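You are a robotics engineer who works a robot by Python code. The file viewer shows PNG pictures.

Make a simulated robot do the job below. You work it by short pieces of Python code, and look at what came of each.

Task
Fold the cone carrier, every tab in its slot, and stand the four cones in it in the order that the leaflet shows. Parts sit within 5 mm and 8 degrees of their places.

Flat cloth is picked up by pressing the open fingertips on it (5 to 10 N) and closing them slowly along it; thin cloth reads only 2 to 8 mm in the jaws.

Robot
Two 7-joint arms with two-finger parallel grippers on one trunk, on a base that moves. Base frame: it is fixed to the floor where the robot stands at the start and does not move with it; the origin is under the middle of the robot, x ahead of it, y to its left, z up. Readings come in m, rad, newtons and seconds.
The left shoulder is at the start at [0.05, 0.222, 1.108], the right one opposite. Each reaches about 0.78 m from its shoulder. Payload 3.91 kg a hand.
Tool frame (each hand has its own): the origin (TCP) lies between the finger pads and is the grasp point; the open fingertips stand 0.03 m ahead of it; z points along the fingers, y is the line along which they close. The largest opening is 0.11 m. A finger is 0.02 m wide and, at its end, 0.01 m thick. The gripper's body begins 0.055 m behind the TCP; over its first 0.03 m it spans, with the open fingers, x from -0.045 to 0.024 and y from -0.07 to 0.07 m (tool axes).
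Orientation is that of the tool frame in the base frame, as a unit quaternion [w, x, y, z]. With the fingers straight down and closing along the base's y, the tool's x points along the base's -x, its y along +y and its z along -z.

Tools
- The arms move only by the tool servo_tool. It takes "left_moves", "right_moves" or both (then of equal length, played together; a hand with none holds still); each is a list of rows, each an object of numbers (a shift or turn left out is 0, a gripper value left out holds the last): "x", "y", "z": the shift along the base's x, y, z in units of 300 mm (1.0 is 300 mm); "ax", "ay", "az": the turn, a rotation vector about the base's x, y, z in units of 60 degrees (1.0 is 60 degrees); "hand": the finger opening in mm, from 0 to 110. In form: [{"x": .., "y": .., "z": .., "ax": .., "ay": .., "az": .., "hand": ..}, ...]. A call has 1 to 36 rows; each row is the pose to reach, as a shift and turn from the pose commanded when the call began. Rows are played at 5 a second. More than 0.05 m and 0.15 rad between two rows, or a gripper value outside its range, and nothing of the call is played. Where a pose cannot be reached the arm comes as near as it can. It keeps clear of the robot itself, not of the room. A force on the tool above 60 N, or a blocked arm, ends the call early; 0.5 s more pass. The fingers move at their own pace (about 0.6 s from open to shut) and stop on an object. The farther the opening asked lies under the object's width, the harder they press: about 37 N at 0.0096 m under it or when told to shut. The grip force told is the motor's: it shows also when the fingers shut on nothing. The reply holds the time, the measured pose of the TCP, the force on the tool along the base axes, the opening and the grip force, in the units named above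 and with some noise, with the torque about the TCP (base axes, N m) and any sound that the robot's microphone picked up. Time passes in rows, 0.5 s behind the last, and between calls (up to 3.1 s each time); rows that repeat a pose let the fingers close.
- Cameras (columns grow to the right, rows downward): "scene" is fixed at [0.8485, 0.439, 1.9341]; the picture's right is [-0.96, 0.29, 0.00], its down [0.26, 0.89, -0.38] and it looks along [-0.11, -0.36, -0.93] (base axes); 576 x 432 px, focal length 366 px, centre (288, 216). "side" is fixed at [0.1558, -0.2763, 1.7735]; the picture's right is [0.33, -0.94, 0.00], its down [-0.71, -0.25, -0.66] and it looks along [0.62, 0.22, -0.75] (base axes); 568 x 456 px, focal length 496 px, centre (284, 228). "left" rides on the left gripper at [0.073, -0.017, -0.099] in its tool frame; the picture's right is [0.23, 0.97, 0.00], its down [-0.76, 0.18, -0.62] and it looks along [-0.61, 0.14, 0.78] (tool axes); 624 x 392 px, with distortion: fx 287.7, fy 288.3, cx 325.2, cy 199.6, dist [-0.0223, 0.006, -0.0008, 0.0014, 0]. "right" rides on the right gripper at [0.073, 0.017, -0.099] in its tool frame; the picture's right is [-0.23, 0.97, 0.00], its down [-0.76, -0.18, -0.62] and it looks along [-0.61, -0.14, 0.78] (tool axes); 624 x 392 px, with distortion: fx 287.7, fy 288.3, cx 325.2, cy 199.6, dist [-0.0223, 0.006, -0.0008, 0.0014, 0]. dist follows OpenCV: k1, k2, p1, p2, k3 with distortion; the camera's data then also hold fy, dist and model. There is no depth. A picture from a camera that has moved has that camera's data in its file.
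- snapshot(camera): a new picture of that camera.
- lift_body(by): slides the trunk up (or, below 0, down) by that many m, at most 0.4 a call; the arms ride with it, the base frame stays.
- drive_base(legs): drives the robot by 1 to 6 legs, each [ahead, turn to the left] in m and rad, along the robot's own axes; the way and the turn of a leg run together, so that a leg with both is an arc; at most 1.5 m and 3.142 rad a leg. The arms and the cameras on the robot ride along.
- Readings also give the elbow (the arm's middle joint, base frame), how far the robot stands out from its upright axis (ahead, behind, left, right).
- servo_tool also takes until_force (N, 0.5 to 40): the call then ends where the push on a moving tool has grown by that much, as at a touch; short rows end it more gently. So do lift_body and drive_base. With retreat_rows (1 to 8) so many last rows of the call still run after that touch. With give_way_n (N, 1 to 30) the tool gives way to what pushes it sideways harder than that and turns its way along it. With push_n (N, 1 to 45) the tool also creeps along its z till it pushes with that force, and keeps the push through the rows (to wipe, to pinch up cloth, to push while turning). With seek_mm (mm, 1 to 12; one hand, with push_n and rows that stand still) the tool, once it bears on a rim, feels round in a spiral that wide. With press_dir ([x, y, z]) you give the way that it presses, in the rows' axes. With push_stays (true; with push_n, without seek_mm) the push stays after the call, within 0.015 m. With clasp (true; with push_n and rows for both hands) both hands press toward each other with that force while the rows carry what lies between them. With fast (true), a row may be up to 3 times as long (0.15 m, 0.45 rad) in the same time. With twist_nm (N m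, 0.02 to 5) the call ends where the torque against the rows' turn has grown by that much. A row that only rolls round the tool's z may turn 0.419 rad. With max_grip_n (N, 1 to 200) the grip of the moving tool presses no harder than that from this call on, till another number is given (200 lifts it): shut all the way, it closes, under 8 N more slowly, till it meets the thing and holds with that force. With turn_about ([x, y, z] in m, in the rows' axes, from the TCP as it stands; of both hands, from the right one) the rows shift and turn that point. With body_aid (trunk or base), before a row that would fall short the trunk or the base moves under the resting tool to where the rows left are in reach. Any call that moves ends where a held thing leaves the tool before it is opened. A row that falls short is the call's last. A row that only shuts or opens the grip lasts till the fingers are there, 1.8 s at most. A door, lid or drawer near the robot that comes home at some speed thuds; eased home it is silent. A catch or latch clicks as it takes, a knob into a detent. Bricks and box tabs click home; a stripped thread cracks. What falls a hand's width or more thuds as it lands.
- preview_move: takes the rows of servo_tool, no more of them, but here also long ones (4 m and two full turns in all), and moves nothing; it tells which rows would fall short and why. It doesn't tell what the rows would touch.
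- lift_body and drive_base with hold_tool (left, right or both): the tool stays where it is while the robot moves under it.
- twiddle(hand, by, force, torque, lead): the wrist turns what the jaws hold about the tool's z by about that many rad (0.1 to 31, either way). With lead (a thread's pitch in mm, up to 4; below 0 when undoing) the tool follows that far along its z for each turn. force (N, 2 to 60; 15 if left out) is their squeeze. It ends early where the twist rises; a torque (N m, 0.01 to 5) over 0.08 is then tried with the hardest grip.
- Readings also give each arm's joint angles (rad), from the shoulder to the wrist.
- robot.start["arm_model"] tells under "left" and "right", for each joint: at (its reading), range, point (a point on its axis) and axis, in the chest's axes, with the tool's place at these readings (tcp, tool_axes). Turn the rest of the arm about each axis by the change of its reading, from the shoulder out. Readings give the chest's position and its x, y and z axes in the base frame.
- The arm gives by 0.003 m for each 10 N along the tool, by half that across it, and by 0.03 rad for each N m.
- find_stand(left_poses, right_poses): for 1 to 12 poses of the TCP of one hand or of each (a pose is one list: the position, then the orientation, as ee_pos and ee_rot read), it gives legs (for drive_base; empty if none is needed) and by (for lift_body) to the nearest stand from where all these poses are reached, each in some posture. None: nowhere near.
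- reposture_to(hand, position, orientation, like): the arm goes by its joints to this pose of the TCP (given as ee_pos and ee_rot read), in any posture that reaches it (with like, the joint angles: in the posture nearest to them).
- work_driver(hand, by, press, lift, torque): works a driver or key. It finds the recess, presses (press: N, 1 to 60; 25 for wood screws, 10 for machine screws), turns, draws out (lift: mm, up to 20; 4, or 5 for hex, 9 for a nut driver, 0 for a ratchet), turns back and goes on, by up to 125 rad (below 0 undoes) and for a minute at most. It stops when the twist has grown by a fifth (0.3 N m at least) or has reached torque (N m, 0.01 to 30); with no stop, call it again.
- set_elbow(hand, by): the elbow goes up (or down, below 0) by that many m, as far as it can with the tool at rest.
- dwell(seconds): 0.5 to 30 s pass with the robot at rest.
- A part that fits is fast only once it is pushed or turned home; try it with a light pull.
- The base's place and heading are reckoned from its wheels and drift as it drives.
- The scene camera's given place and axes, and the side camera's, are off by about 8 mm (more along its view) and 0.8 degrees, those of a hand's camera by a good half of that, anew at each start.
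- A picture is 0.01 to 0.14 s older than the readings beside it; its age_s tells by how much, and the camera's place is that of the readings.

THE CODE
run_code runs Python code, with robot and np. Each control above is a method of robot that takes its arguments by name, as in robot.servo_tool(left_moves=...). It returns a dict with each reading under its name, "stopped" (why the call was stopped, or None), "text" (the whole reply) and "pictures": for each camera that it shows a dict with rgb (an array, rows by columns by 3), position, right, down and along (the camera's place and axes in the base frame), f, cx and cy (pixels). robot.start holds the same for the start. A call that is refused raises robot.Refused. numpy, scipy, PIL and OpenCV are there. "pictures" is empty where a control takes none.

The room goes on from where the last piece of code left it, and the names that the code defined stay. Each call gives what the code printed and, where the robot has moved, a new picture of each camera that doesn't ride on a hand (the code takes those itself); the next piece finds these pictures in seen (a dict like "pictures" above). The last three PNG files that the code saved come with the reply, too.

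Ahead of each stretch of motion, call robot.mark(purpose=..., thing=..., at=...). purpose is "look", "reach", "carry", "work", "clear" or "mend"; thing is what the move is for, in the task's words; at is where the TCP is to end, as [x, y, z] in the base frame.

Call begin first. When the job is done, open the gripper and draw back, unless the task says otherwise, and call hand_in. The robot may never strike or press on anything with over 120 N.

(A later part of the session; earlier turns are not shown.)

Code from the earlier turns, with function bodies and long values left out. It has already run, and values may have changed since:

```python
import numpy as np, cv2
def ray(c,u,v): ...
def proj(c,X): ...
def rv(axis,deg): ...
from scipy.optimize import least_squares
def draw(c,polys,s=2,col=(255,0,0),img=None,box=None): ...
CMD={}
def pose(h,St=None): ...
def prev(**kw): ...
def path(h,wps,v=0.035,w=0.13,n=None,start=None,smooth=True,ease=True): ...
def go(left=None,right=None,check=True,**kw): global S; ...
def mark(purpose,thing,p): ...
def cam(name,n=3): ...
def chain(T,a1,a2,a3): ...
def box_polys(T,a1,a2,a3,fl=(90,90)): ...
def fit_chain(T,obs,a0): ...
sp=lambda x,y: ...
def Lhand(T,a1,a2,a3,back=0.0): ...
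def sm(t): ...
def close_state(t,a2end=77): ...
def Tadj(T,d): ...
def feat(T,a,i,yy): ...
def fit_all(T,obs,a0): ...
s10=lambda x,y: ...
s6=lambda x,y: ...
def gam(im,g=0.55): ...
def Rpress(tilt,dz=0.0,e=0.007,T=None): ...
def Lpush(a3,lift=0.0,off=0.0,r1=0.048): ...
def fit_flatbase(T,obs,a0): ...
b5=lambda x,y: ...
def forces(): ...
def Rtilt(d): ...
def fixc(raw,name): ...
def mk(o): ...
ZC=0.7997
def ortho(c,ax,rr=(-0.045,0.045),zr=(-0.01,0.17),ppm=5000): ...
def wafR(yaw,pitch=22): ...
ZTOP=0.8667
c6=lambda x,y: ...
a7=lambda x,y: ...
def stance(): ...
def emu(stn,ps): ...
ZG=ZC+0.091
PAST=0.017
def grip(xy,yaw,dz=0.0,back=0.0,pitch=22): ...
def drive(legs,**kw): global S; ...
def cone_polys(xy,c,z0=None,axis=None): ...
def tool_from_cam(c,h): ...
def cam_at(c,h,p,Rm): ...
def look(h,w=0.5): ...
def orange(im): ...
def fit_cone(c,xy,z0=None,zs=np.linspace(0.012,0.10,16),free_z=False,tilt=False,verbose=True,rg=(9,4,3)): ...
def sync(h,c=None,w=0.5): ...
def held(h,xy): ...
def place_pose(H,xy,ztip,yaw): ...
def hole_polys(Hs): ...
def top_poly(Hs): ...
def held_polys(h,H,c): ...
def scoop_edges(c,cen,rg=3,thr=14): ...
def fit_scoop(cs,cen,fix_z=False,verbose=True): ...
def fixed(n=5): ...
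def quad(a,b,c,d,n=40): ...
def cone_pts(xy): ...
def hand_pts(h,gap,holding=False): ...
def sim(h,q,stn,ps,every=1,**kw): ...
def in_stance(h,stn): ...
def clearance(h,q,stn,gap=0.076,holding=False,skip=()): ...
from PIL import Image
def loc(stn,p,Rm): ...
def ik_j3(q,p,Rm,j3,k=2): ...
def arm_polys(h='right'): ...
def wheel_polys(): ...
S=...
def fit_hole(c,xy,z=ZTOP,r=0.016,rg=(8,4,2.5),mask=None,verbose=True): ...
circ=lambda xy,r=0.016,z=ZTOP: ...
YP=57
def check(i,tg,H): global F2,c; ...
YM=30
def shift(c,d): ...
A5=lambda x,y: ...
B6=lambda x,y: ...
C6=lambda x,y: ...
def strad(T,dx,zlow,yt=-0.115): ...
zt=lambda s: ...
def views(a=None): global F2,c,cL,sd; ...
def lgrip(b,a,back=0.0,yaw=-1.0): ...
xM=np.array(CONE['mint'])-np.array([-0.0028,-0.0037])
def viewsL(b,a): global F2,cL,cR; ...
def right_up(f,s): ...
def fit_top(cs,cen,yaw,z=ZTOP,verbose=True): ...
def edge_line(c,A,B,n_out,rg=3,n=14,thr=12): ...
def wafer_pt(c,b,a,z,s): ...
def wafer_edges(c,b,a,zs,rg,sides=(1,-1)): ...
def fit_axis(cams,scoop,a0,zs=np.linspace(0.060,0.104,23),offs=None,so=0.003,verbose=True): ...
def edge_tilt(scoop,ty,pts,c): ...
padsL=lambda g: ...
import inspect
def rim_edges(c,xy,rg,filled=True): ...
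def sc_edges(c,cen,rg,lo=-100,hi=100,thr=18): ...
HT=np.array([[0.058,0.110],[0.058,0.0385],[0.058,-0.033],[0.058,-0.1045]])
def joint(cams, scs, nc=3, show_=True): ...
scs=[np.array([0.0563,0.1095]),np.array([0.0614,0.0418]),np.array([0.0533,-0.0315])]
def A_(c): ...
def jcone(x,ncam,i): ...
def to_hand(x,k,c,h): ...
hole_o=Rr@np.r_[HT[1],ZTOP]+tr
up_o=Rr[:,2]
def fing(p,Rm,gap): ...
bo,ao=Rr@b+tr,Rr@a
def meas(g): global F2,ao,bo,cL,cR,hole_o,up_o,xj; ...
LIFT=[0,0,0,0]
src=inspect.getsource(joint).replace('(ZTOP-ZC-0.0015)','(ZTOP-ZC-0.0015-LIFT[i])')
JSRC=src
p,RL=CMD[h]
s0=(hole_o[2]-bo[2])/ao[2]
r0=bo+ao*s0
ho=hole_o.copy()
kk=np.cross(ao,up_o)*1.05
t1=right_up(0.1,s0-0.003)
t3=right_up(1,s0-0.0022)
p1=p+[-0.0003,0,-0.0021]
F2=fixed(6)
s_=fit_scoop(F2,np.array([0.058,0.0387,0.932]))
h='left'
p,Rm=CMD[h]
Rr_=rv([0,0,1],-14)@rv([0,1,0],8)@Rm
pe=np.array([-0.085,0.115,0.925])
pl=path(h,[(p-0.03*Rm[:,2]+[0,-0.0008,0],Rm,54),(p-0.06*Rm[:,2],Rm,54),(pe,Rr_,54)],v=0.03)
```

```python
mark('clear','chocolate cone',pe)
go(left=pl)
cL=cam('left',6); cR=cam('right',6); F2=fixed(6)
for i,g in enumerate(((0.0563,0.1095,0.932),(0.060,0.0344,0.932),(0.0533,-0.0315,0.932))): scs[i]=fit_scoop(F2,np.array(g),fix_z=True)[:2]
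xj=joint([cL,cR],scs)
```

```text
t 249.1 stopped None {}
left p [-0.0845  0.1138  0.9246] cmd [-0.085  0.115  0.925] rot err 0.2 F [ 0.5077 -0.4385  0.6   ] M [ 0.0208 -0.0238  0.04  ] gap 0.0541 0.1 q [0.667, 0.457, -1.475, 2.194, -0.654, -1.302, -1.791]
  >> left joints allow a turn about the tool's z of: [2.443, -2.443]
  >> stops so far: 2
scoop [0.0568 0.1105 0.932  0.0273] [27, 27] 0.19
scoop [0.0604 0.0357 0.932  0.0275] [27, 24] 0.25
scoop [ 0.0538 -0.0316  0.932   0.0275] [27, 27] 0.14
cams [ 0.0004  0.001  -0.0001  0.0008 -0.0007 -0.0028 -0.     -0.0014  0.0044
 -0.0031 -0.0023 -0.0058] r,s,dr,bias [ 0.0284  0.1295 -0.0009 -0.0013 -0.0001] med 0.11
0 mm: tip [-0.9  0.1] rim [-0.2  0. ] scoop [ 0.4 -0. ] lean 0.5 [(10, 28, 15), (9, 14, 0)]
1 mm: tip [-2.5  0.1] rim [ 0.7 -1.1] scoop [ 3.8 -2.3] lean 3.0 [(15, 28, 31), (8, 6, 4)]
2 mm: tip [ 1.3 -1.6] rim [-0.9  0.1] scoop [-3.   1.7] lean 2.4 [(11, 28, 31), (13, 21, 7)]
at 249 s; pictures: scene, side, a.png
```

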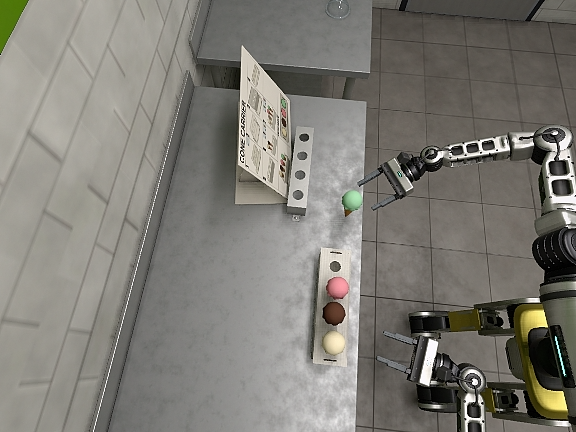

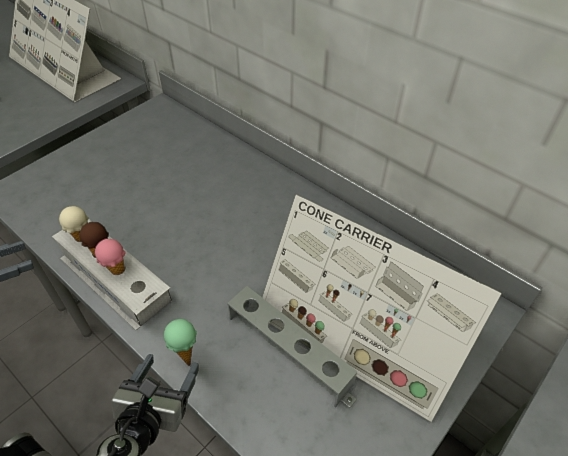

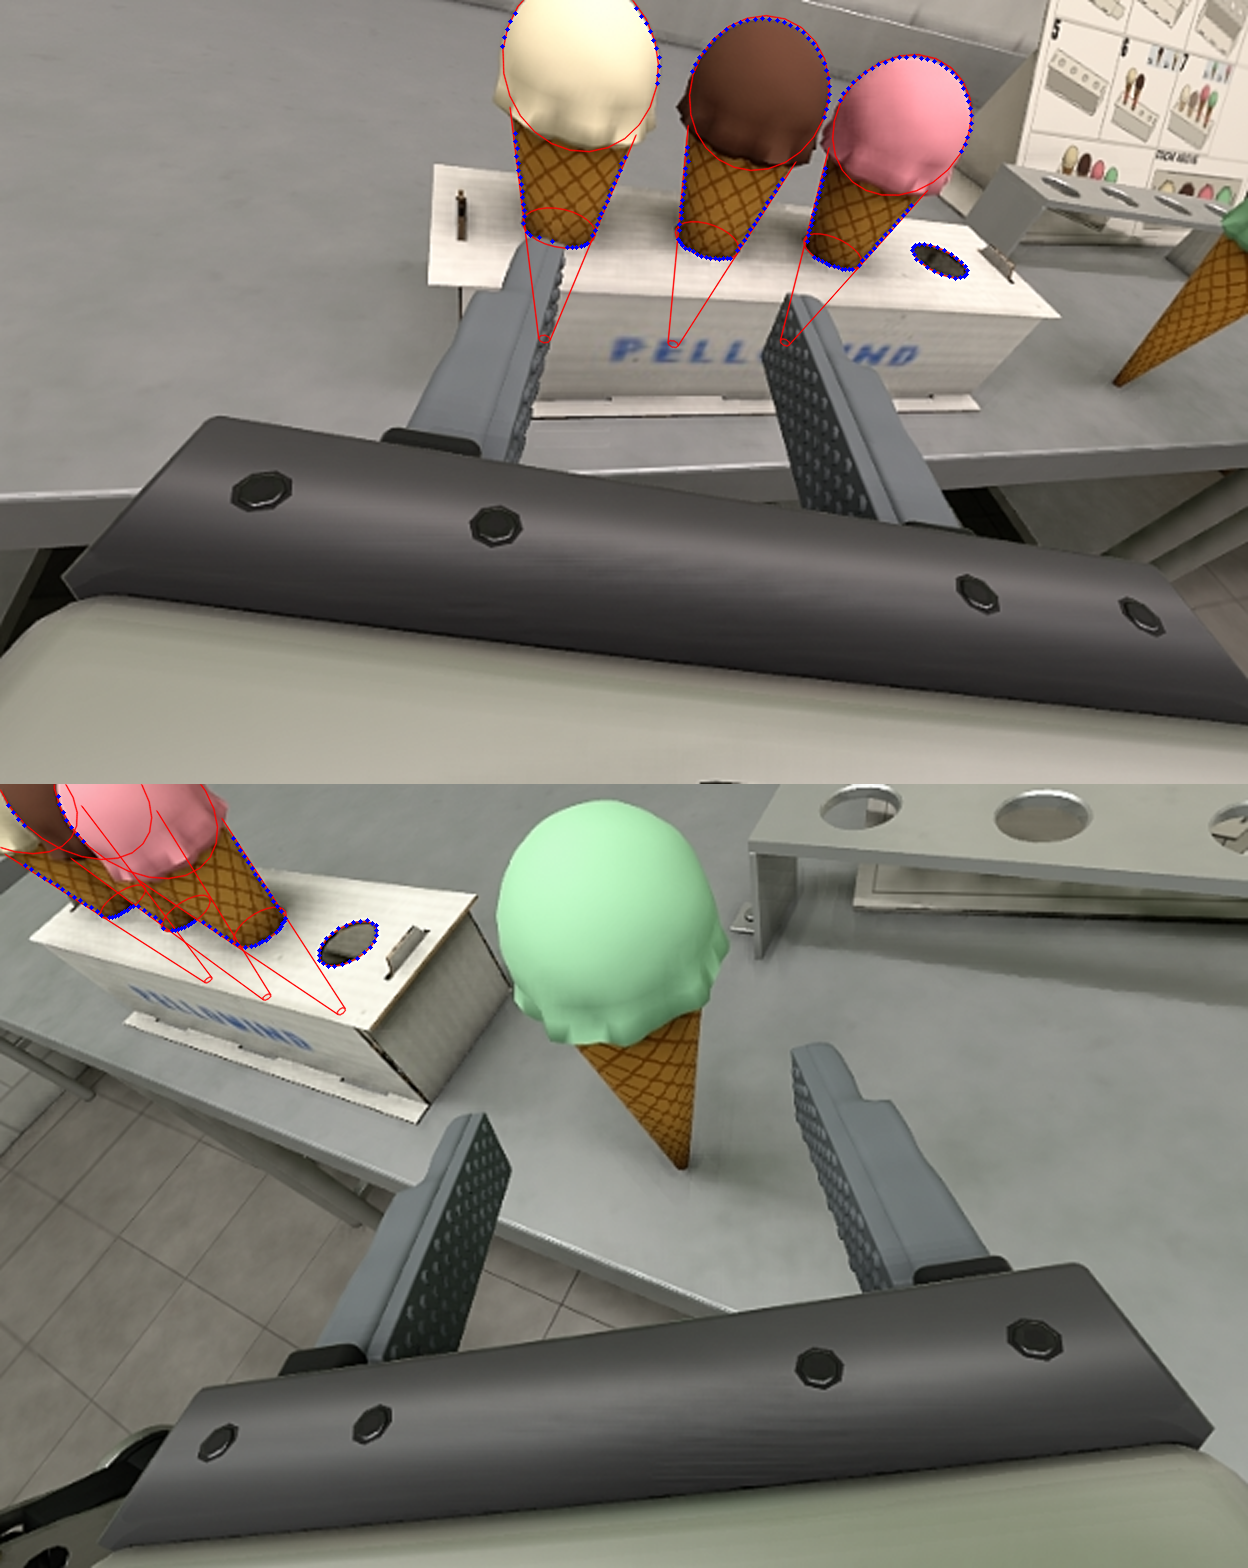

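```python
h='right'
c=look(h); xm=fit_cone(c,xM[:2]); xM=xm[:2]; print(xM,ZG,PAST,YM,YP)
Rr,tr=to_hand(xj,1,cR,h); HOo=np.array([Rr@np.r_[q,ZTOP]+tr for q in HT]); print(HOo)
xh,_=fit_hole(c,HOo[3][:2]); 
gv=grip(xM,YM); Hs=(gv[1].T@(np.r_[xM,ZC]-gv[0]),gv[1].T@np.array([0,0,1.]))
def handpts(p,Rm,gap):
    P=[[x,s*y,z] for s in(1,-1) for x in(-.01,0,.01) for z in np.linspace(-0.055,0.03,18) for y in (gap/2,gap/2+(0.010 if z>0.01 else 0.016))]
    B=[[x,y,z] for x in np.linspace(-.045,.024,5) for y in np.linspace(-.07,.07,29) for z in np.linspace(-.085,-.055,7)]
    return np.array(P)@Rm.T+p,np.array(B)@Rm.T+p
def clr(i,yaw,gap):
    p,Rm=place_pose(Hs,HOo[i],ZC+0.002,yaw); out=[]
    for P in handpts(p,Rm,gap):
        def dbox(lo,hi): return np.linalg.norm(np.maximum(np.maximum(lo-P,P-hi),0),axis=1).min()
        cx,y4=HOo[3][:2]
        dtop=dbox(np.array([cx-0.043,y4-0.046,0.79]),np.array([cx+0.043,0.2,ZTOP])); dtab=dbox(np.array([cx-0.018,y4-0.036,0.79]),np.array([cx+0.018,y4-0.030,ZTOP+0.010]))
        n=HOo[i-1]; r=np.where(P[:,2]-ZC>0.108,0.032,0.003+0.192*(P[:,2]-ZC)); dn=(np.linalg.norm(P[:,:2]-n[:2]-[-0.002,0.001],axis=1)-r).min()
        out.append(np.round(np.array([dtop,dtab,dn])*1e3,1))
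    return out
for i in (2,3):
    for yaw in (30,40,57): print(i,yaw,clr(i,yaw,0.044),clr(i,yaw,0.062))
for yaw in (30,40,57): print(yaw,prev(right=[place_pose(Hs,HOo[3],ZC+0.09,yaw)+(0,),place_pose(Hs,HOo[3],ZC+0.002,yaw)+(0,)]))
print(pose(h),S['right_joint angles'])
```

```text
cone fit [ 0.0306 -0.2898  0.7997  0.      0.    ] n 30 rms 0.13
[ 0.0306 -0.2898] 0.8906999999999999 0.017 30 57
[[ 0.0635  0.1114  0.8696]
 [ 0.063   0.0399  0.8695]
 [ 0.0625 -0.0316  0.8693]
 [ 0.062  -0.1031  0.8692]]
hole [ 0.0646 -0.099 ] 20 med 0.0003
2 30 [array([10.4, 50.5, 13.7]), array([ 9.7, 15.7, 57. ])] [array([10.4, 43.6,  5.9]), array([ 9.7, 15.7, 57. ])]
2 40 [array([10.4, 44.4, 14.3]), array([ 9.7,  0. , 67.5])] [array([10.4, 39.4,  8.8]), array([ 9.7,  0. , 67.5])]
2 57 [array([10.4, 40.6, 20. ]), array([ 9.7,  0. , 82. ])] [array([10.4, 37.8, 19.1]), array([ 9.7,  0. , 82. ])]
3 30 [array([10.4,  5.5, 13.7]), array([22. , 42.9, 57. ])] [array([10.4,  6.1,  5.9]), array([22. , 42.9, 57. ])]
3 40 [array([10.4,  7.4, 14.3]), array([20.1, 39.8, 67.5])] [array([10.4,  7.8,  8.8]), array([20.1, 39.8, 67.5])]
3 57 [array([10.4, 12.5, 20. ]), array([20.4, 37. , 82. ])] [array([10.4, 10.6, 19.1]), array([20.4, 37. , 82. ])]
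30 every row is in reach
40 every row is in reach
57 every row is in reach
(array([-0.0357, -0.3299,  0.919 ]), array([[ 0.3266,  0.4961,  0.8045],
       [ 0.1883, -0.8683,  0.459 ],
       [ 0.9262,  0.0016, -0.377 ]])) [1.754, 1.841, -2.173, 1.78, -0.194, 0.422, -1.702]
at 249 s; pictures: scene, side
```

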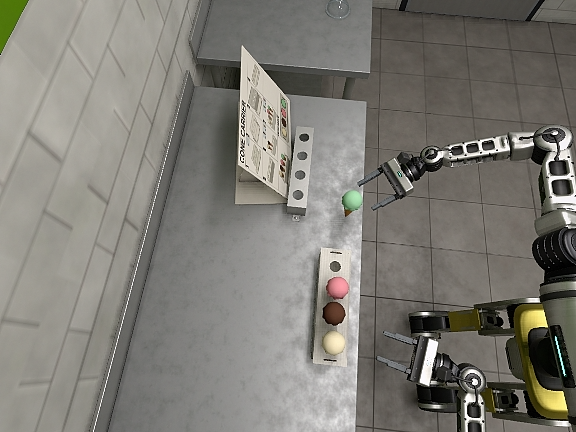

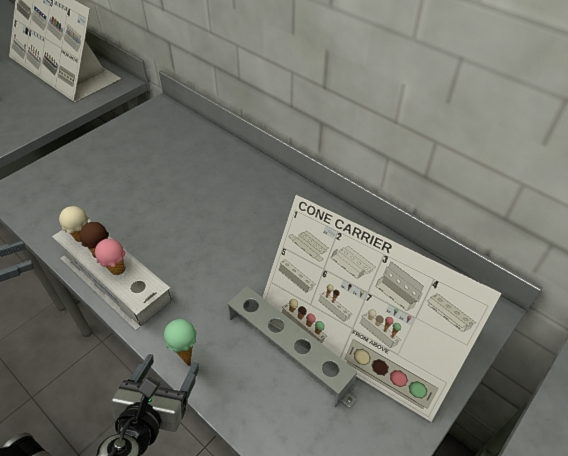

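```python
h='right'; xy=np.array([0.0298,-0.2904])
mark('reach','mint cone',grip(xy,YM)[0])
go(right=path(h,[grip(xy,YM,back=0.03)+(74,),grip(xy,YM,back=0.012)+(71,),grip(xy,YM)+(68,)],n=6))
c=look(h); xm=fit_cone(c,xy,zs=np.linspace(0.03,0.095,14)); xf=fit_cone(c,xy,zs=np.linspace(0.012,0.095,18),free_z=True)
p,Rm=CMD[h]; print('in tool',Rm.T@(np.r_[xm[:2],ZG]-p),Rm.T@(np.r_[xf[:2],ZG]-p))
Image.fromarray(draw(c,cone_polys(xm,c),2)).save('a.png')
```

```text
t 250.8 stopped None {}
right p [ 0.0171 -0.2955  0.8956] cmd [ 0.0194 -0.2964  0.8956] rot err 0.1 F [-0.3692 -0.1538  0.    ] M [0.0092 0.0038 0.02  ] gap 0.0678 0.1 q [1.962, 1.571, -2.525, 1.684, 0.414, 0.326, -2.196]
  >> right joints allow a turn about the tool's z of: [5.236, -0.873]
  >> stops so far: 2
cone fit [ 0.0299 -0.2917  0.7997  0.      0.    ] n 21 rms 0.15
cone fit [ 0.0229 -0.2984  0.8279  0.      0.    ] n 25 rms 0.13
in tool [-0.0003  0.0021  0.0134] [-0.0038  0.0044  0.0047]
at 251 s; pictures: scene, side, a.png
```

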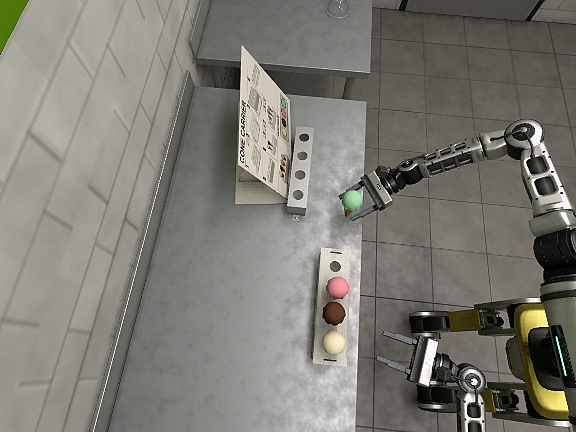

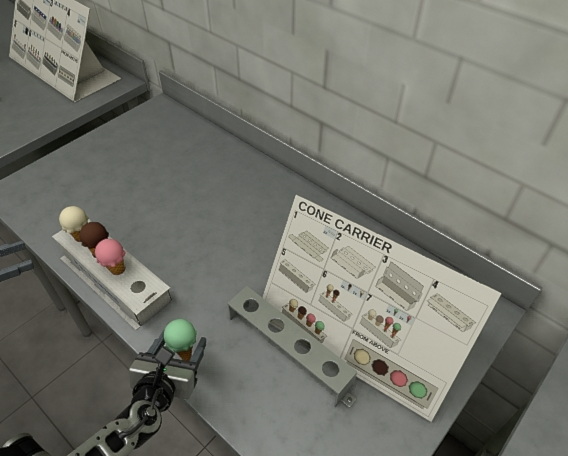

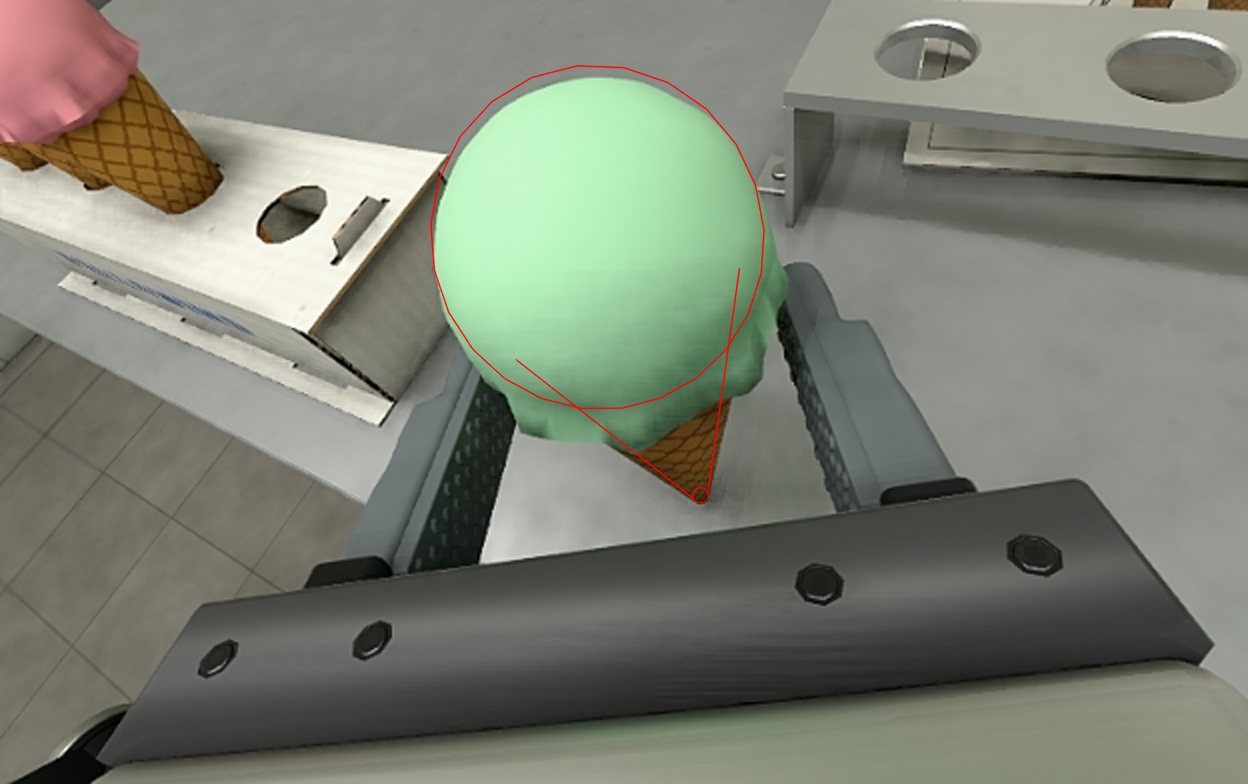

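```python
def fit_one(c,b,a,free=(0,1,2),zs=np.linspace(0.006,0.10,24),verbose=True):
    x=np.r_[b,a[:2]/a[2]]; free=list(free)
    def ba(x): a=np.r_[x[3:],1]; return x[:3],a/np.linalg.norm(a)
    for rg in (8,4,3):
        b,a=ba(x); Mw=wafer_edges(c,b,a,zs,min(rg,5)); Ms=[ray(c,*m)[1] for m in sc_edges(c,b+a*0.1295,rg,-85,85)]
        def f(y):
            xx=x.copy(); xx[free]=y; b,a=ba(xx); v=b+a*0.1295-c['position']; dr=-0.0008/0.192
            return np.r_[[(proj(c,wafer_pt(c,b-a*dr,a,z+dr,s))[0]-m)@n for z,s,m,n in Mw],[0.6*(np.linalg.norm(np.cross(v,d))-0.0283)*c['f']/np.linalg.norm(v) for d in Ms]]
        s_=least_squares(f,x[free],loss='soft_l1',f_scale=0.5,x_scale=0.01); x[free]=s_.x
    b,a=ba(x)
    if verbose: print('tip',b,'lean',np.degrees(x[3:]).round(1),len(Mw),len(Ms),np.median(np.abs(s_.fun)).round(2))
    return b,a
up=np.array([0,0,1.])
b1,a1=fit_one(c,np.r_[xm[:2],ZC],up); b2,a2=fit_one(c,b1,up,free=(0,1,2,3,4))
p,Rm=CMD[h]; print('in tool',Rm.T@(b1+a1*0.095-p),Rm.T@(b2+a2*0.095-p))
```

```text
tip [ 0.0289 -0.2927  0.7996] lean [0. 0.] 37 22 0.08
tip [ 0.029  -0.2927  0.7997] lean [-0.1 -0. ] 37 22 0.08
in tool [0.0028 0.0024 0.0107] [0.0028 0.0024 0.0106]
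at 251 s; pictures: none, as the robot has not moved
```

```python
p,Rm=CMD[h]; pg=p+Rm[:,1]*0.0023
mark('reach','mint cone',pg)
go(right=[(pg,Rm,62),(pg,Rm,0)],max_grip_n=7)
c=look(h); b2,a2=fit_one(c,b1,up,free=(0,1,2,3,4))
p,Rm=CMD[h]; H=(Rm.T@(b2-p),Rm.T@a2); print(H,'in tool',Rm.T@(b2+a2*0.095-p))
xh,_=fit_hole(c,np.array([0.063,-0.101]))
Image.fromarray(draw(c,cone_polys(b2,c,b2[2],a2)+[circ(xh)],2)).save('a.png')
```

```text
t 253.7 stopped None {}
right p [ 0.0202 -0.2968  0.895 ] cmd [ 0.0193 -0.298   0.896 ] rot err 0.1 F [0.2539 0.4308 0.3   ] M [ 0.0238  0.0208 -0.01  ] gap 0.0437 8.0 q [1.958, 1.567, -2.524, 1.674, 0.412, 0.333, -2.19]
  >> right joints allow a turn about the tool's z of: [5.061, -0.698]
  >> stops so far: 2
tip [ 0.0292 -0.2923  0.7991] lean [-0.1  0.1] 36 21 0.09
(array([-0.0854,  0.0002,  0.0465]), array([ 0.9269, -0.0026, -0.3754])) in tool [ 0.0026 -0.      0.0109]
hole [ 0.0633 -0.1027] 18 med 0.0002
at 254 s; pictures: scene, side, a.png
```

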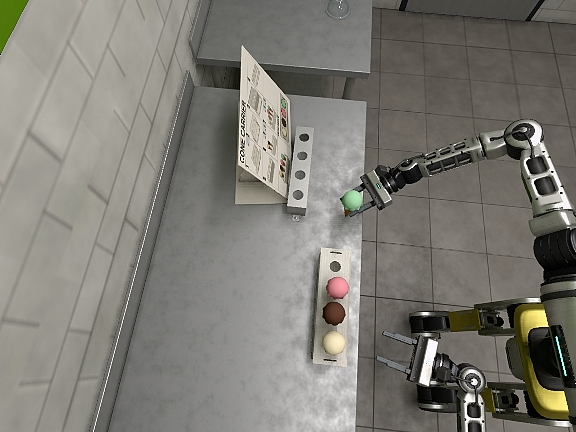

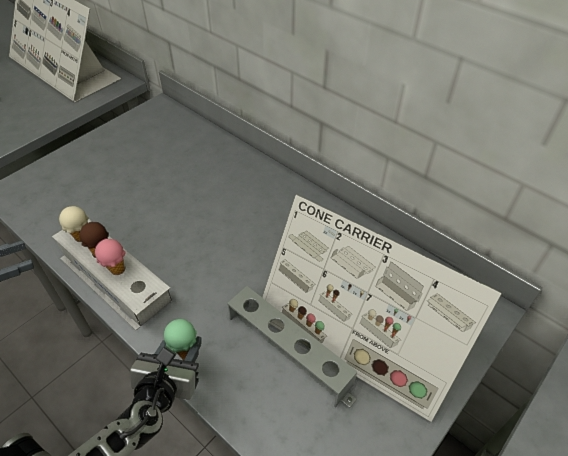

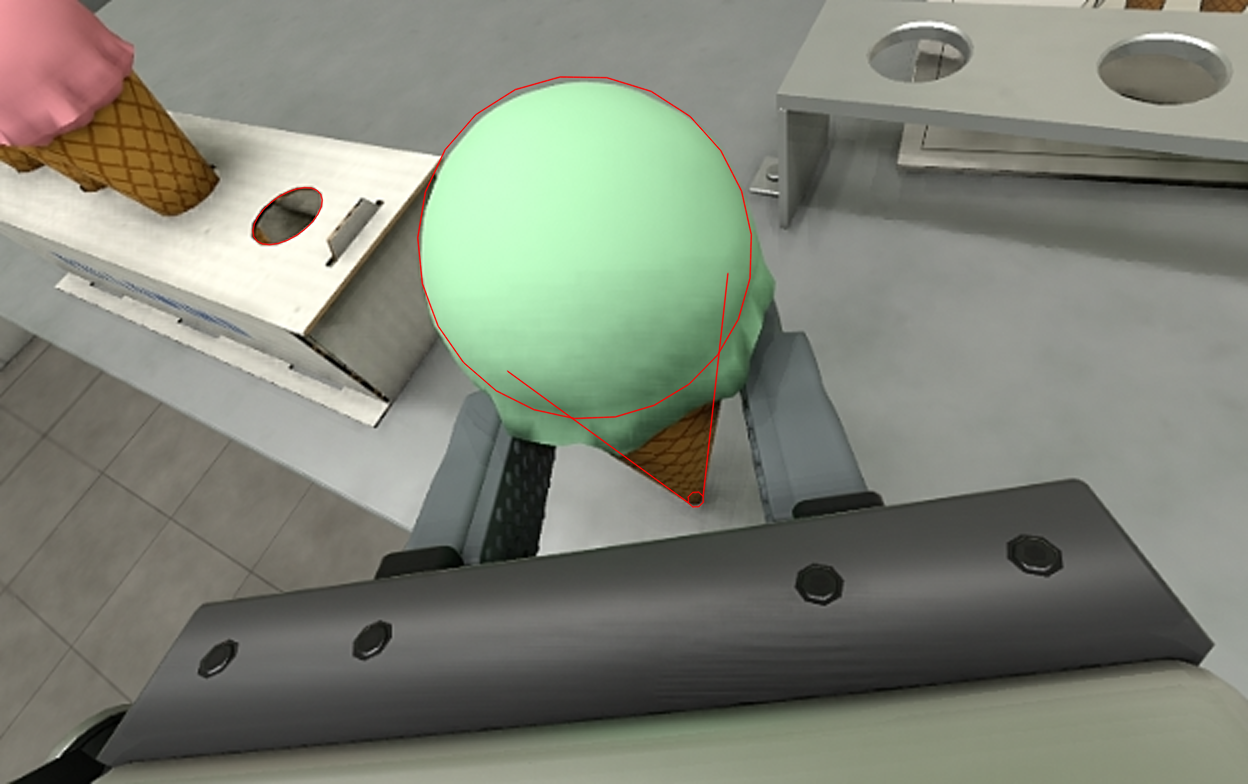

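```python
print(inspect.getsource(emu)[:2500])
tg=np.array([0.0628,-0.1025]); YP=55
wp=[place_pose(H,(0.031,-0.284),0.835,31)+(0,),place_pose(H,(0.042,-0.225),0.892,39)+(0,),place_pose(H,(0.057,-0.135),0.903,51)+(0,),place_pose(H,tg,ZTOP+0.014,YP)+(0,)]
pl=path(h,wp,v=0.028,w=0.1); print(len(pl),prev(right=pl))
for t in pl: print((t[0]+t[1]@H[0]).round(4))
```

```text
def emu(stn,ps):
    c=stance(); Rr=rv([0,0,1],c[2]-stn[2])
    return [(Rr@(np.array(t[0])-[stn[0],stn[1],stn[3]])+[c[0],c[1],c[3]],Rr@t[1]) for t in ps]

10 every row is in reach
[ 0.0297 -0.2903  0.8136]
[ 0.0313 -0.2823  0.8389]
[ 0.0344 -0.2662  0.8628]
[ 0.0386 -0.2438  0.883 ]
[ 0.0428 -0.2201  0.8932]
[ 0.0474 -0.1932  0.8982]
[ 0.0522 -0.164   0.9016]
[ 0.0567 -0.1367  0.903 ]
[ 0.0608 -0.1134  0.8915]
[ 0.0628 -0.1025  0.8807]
at 254 s; pictures: scene, side
```

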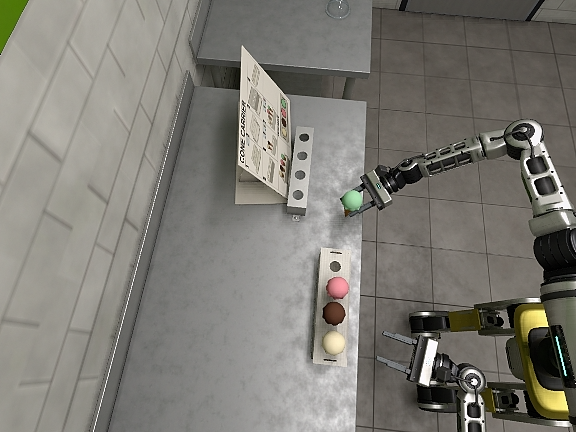

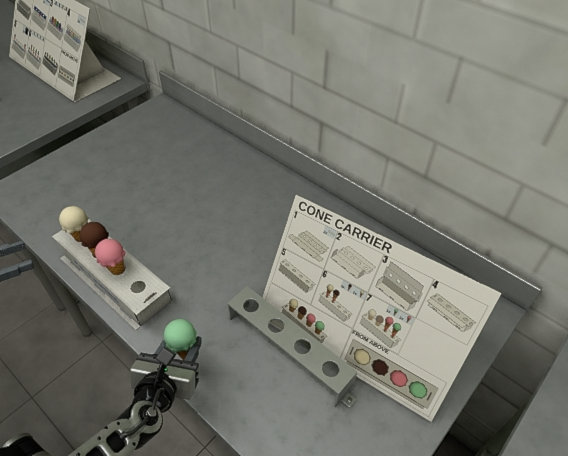

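```python
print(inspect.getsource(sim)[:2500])
try:
    r_=sim(h,pl); print(np.round(r_,2) if not isinstance(r_,tuple) else r_)
except Exception as e: print('err',e)
```

```text
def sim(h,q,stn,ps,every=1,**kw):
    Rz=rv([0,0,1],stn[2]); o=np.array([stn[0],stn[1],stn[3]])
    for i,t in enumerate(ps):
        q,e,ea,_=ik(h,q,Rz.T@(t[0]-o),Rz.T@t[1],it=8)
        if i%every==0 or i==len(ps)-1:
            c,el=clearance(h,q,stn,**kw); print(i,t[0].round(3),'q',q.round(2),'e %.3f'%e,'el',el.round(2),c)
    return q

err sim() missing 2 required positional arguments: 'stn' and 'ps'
at 254 s; pictures: none, as the robot has not moved
```

```python
q=sim(h,np.array(S['right_joint angles']),stance(),pl+path(h,[place_pose(H,tg,ZC+0.002,YP)+(0,)],start=pl[-1][:2]))
```

```text
0 [ 0.02  -0.296  0.91 ] q [ 1.84  1.6  -2.34  1.7   0.21  0.31 -2.  ] e 0.000 el [-0.38 -0.42  1.12] hand-mint 7 wrist-mint 42 hand-box 83
1 [ 0.022 -0.288  0.936] q [ 1.71  1.63 -2.13  1.75 -0.08  0.31 -1.7 ] e 0.000 el [-0.39 -0.42  1.12] hand-mint 5 wrist-mint 45 hand-box 87
2 [ 0.025 -0.272  0.959] q [ 1.62  1.63 -1.96  1.78 -0.31  0.34 -1.46] e 0.000 el [-0.39 -0.42  1.12] hand-mint 2 wrist-mint 49 hand-box 92
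3 [ 0.03 -0.25  0.98] q [ 1.58  1.61 -1.85  1.81 -0.47  0.35 -1.28] e 0.000 el [-0.38 -0.42  1.13] hand-mint 20 wrist-mint 53 hand-box 99
4 [ 0.034 -0.227  0.99 ] q [ 1.55  1.57 -1.79  1.82 -0.55  0.37 -1.19] e 0.000 el [-0.37 -0.42  1.13] hand-mint 20 wrist-mint 54 hand-box 103
5 [ 0.039 -0.201  0.995] q [ 1.53  1.51 -1.75  1.83 -0.58  0.38 -1.15] e 0.000 el [-0.36 -0.41  1.13] hand-mint 28 wrist-mint 54 hand-strw 98
6 [ 0.045 -0.172  0.998] q [ 1.51  1.45 -1.71  1.82 -0.61  0.4  -1.12] e 0.000 el [-0.34 -0.41  1.13] hand-mint 46 wrist-mint 57 hand-strw 74
7 [ 0.05  -0.145  1.   ] q [ 1.49  1.38 -1.68  1.81 -0.62  0.41 -1.11] e 0.000 el [-0.32 -0.4   1.12] hand-strw 55 hand-mint 57 wrist-mint 63
8 [ 0.054 -0.122  0.988] q [ 1.44  1.32 -1.66  1.78 -0.6   0.41 -1.16] e 0.000 el [-0.3  -0.4   1.12] hand-strw 32 hand-mint 56 wrist-mint 61
9 [ 0.056 -0.112  0.977] q [ 1.39  1.28 -1.63  1.76 -0.58  0.41 -1.2 ] e 0.000 el [-0.29 -0.39  1.11] hand-strw 18 hand-mint 54 wrist-mint 57
10 [ 0.056 -0.112  0.964] q [ 1.32  1.27 -1.59  1.75 -0.55  0.4  -1.26] e 0.000 el [-0.29 -0.39  1.11] hand-strw 12 hand-mint 45 wrist-mint 47
11 [ 0.056 -0.112  0.938] q [ 1.21  1.25 -1.54  1.71 -0.49  0.38 -1.37] e 0.000 el [-0.29 -0.39  1.09] hand-strw 3 wrist-mint 31 hand-mint 32
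12 [ 0.056 -0.112  0.912] q [ 1.1   1.22 -1.47  1.67 -0.43  0.38 -1.49] e 0.000 el [-0.28 -0.38  1.08] hand-strw 4 wrist-mint 15 fore-mint 19
13 [ 0.056 -0.112  0.898] q [ 1.04  1.2  -1.44  1.65 -0.41  0.38 -1.53] e 0.000 el [-0.28 -0.38  1.07] hand-strw 9 wrist-mint 10 hand-box 11
at 254 s; pictures: none, as the robot has not moved
```

```python
YP=62
wp=[place_pose(H,(0.031,-0.284),0.835,32)+(0,),place_pose(H,(0.042,-0.225),0.892,43)+(0,),place_pose(H,(0.057,-0.135),0.903,57)+(0,),place_pose(H,tg,ZTOP+0.014,YP)+(0,)]
pl=path(h,wp,v=0.028,w=0.1); fin=place_pose(H,tg,ZC+0.002,YP)
t=prev(right=pl+[fin+(0,)]); print(t)
if 'every row' in t:
    mark('carry','mint cone',fin[0])
    go(right=pl,max_grip_n=7)
    c=look(h); p,Rm=CMD[h]; b2,a2=fit_one(c,p+Rm@H[0],Rm@H[1],free=(0,1,2,3,4)); print('H now',Rm.T@(b2-p),Rm.T@a2,'was',H)
    try: xh,M=fit_hole(c,tg)
    except Exception as e: xh=tg; print(e)
    cL=cam('left',6)
    Image.fromarray(draw(c,cone_polys(b2,c,b2[2],a2)+[circ(xh)],2)).save('a.png'); Image.fromarray(draw(cL,[],4,box=(300,0,624,220))).save('b.png')
```

```text
every row is in reach
t 257.2 stopped None {}
right p [ 0.0599 -0.1098  0.9783] cmd [ 0.0577 -0.1123  0.9773] rot err 0.4 F [-0.1692  0.1462 -1.3   ] M [0.0015 0.0223 0.    ] gap 0.0437 7.7 q [1.66, 1.213, -1.958, 1.651, -0.23, 0.538, -1.525]
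  >> right joints allow a turn about the tool's z of: [4.887, -1.745]
  >> stops so far: 2
tip [ 0.0633 -0.101   0.8816] lean [ 0.  -0.1] 30 23 0.09
H now [-0.0853  0.0001  0.0465] [ 0.9265 -0.0016 -0.3762] was (array([-0.0854,  0.0002,  0.0465]), array([ 0.9269, -0.0026, -0.3754]))
hole [ 0.0614 -0.1012] 9 med 0.0001
at 257 s; pictures: scene, side, a.png, b.png
```

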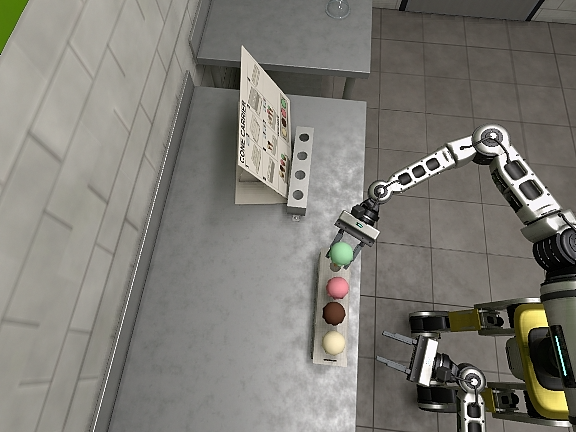

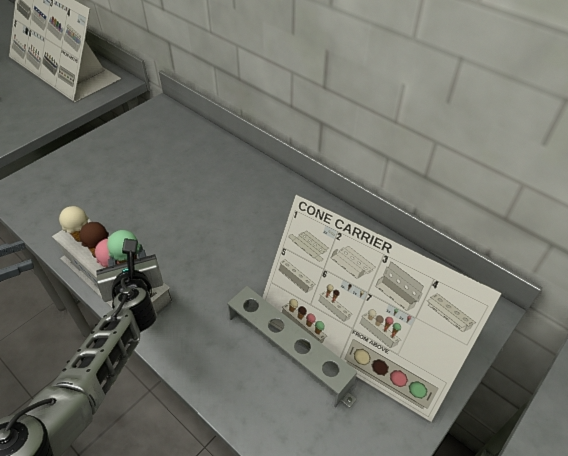

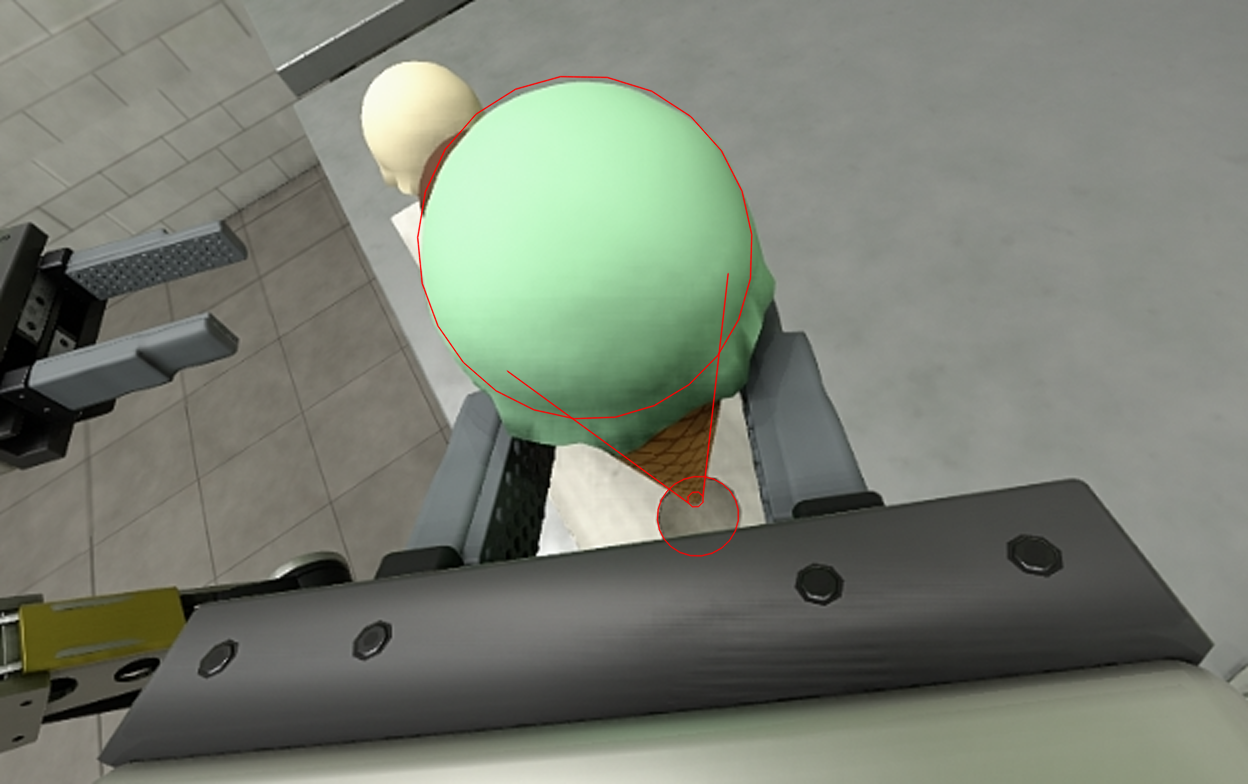

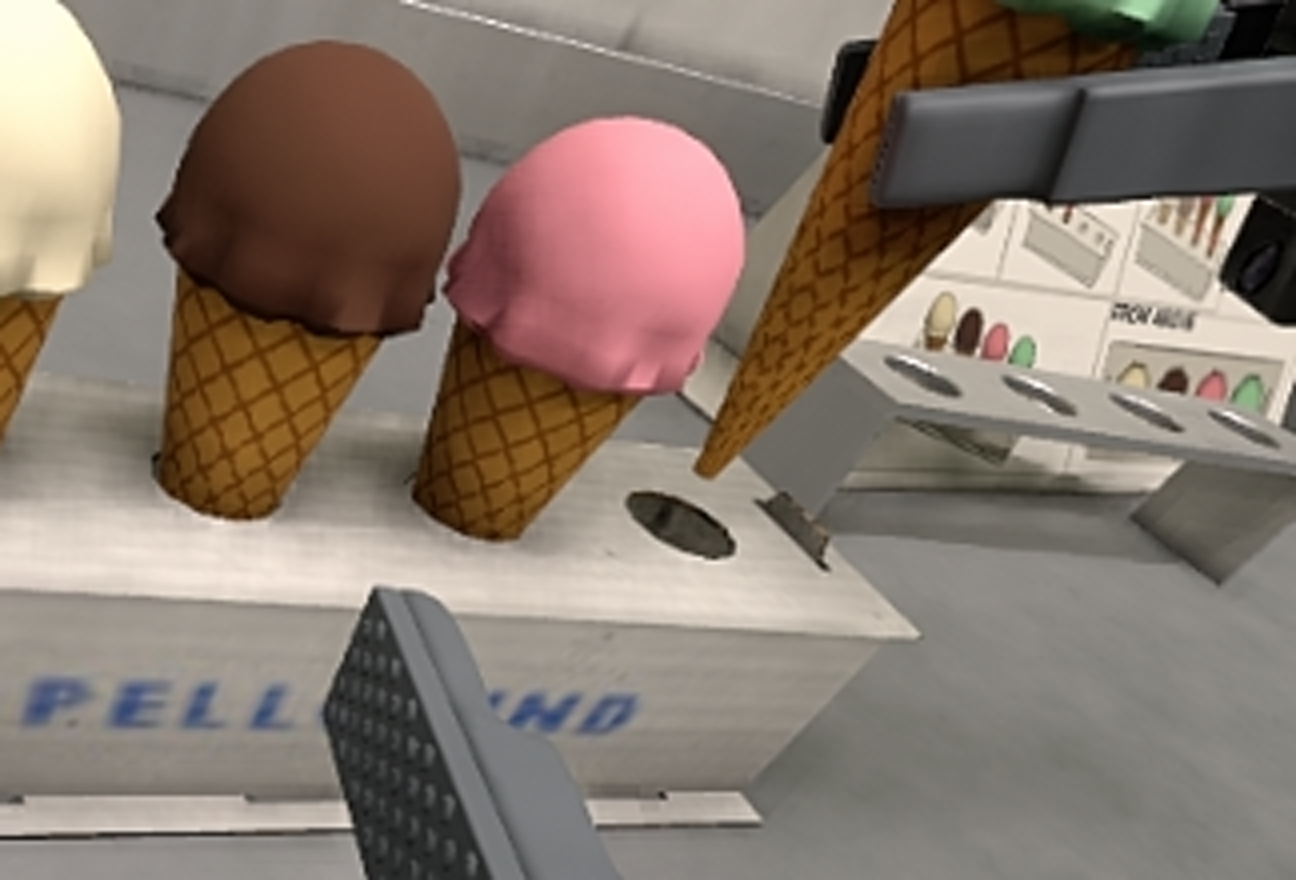

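```python
H=(Rm.T@(b2-p),Rm.T@a2); tg=np.array([0.0616,-0.1016])
go(right=path(h,[place_pose(H,tg,0.86,YP)+(0,),place_pose(H,tg,ZC+0.014,YP)+(0,)],n=5),max_grip_n=7)
def meas4(lift):
    global cL,cR,F2,xj
    LIFT[3]=lift; cL=cam('left',6); cR=cam('right',6); F2=fixed(6)
    s_=fit_scoop(F2[:1],np.array([0.0568,-0.1045,0.932+lift]),fix_z=True)
    xj=joint([cL,cR],scs[:3]+[s_[:2]],nc=4)
exec(JSRC.replace("e['w'].append(wafer_edges(c,b,a,np.linspace(0.066,0.104,14),rg))","e['w'].append(wafer_edges(c,b,a,np.linspace(0.066-LIFT[i],0.104,14),rg) if (k==0 or i==3 or not HELD) else [])").replace("e['s'].append(sc_edges(c,b+a*x[-4],rg+1,-85,85))","e['s'].append(sc_edges(c,b+a*x[-4],rg+1,-85,85) if (k==0 or i==3 or not HELD) else [])").replace("[rim_edges(c,HT[i],rg,i<nc) for i in range(4)]","[rim_edges(c,HT[i],rg,i<nc) if (k==0 or not HELD) else [] for i in range(4)]"))
HELD=True
meas4(0.012)
Image.fromarray(draw(cL,[],6,box=(400,0,600,170))).save('b.png')
```

```text
t 258.7 stopped None {}
right p [ 0.0556 -0.1121  0.9096] cmd [ 0.0565 -0.1113  0.9103] rot err 0.4 F [ 0.0692  0.3538 -0.7   ] M [-0.0131  0.0054 -0.01  ] gap 0.0437 7.8 q [1.395, 1.169, -1.843, 1.564, -0.103, 0.539, -1.777]
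  >> right joints allow a turn about the tool's z of: [5.236, -1.745]
  >> stops so far: 2
scoop [ 0.0546 -0.1062  0.944   0.0275] [27] 0.1
cams [ 0.0009  0.0008 -0.0001  0.0015 -0.0001 -0.0026 -0.0001 -0.0006 -0.0004
  0.0001 -0.0006  0.0003] r,s,dr,bias [ 0.0286  0.1297 -0.0008 -0.0013 -0.    ] med 0.11
0 mm: tip [-1.6  0.2] rim [-0.6  0.2] scoop [0.3 0.2] lean 0.8 [(8, 28, 15), (0, 0, 0)]
1 mm: tip [-2.6 -0.4] rim [ 0.7 -1.4] scoop [ 3.9 -2.4] lean 3.0 [(14, 27, 31), (0, 0, 0)]
2 mm: tip [ 1.1 -2.3] rim [-0.8 -0.6] scoop [-2.7  1.1] lean 2.2 [(11, 28, 31), (0, 0, 0)]
3 mm: tip [-2.6 -1.4] rim [-2.5 -1.3] scoop [-2.4 -1.2] lean 0.1 [(2, 18, 24), (0, 14, 4)]
at 259 s; pictures: scene, side, a.png, b.png
```

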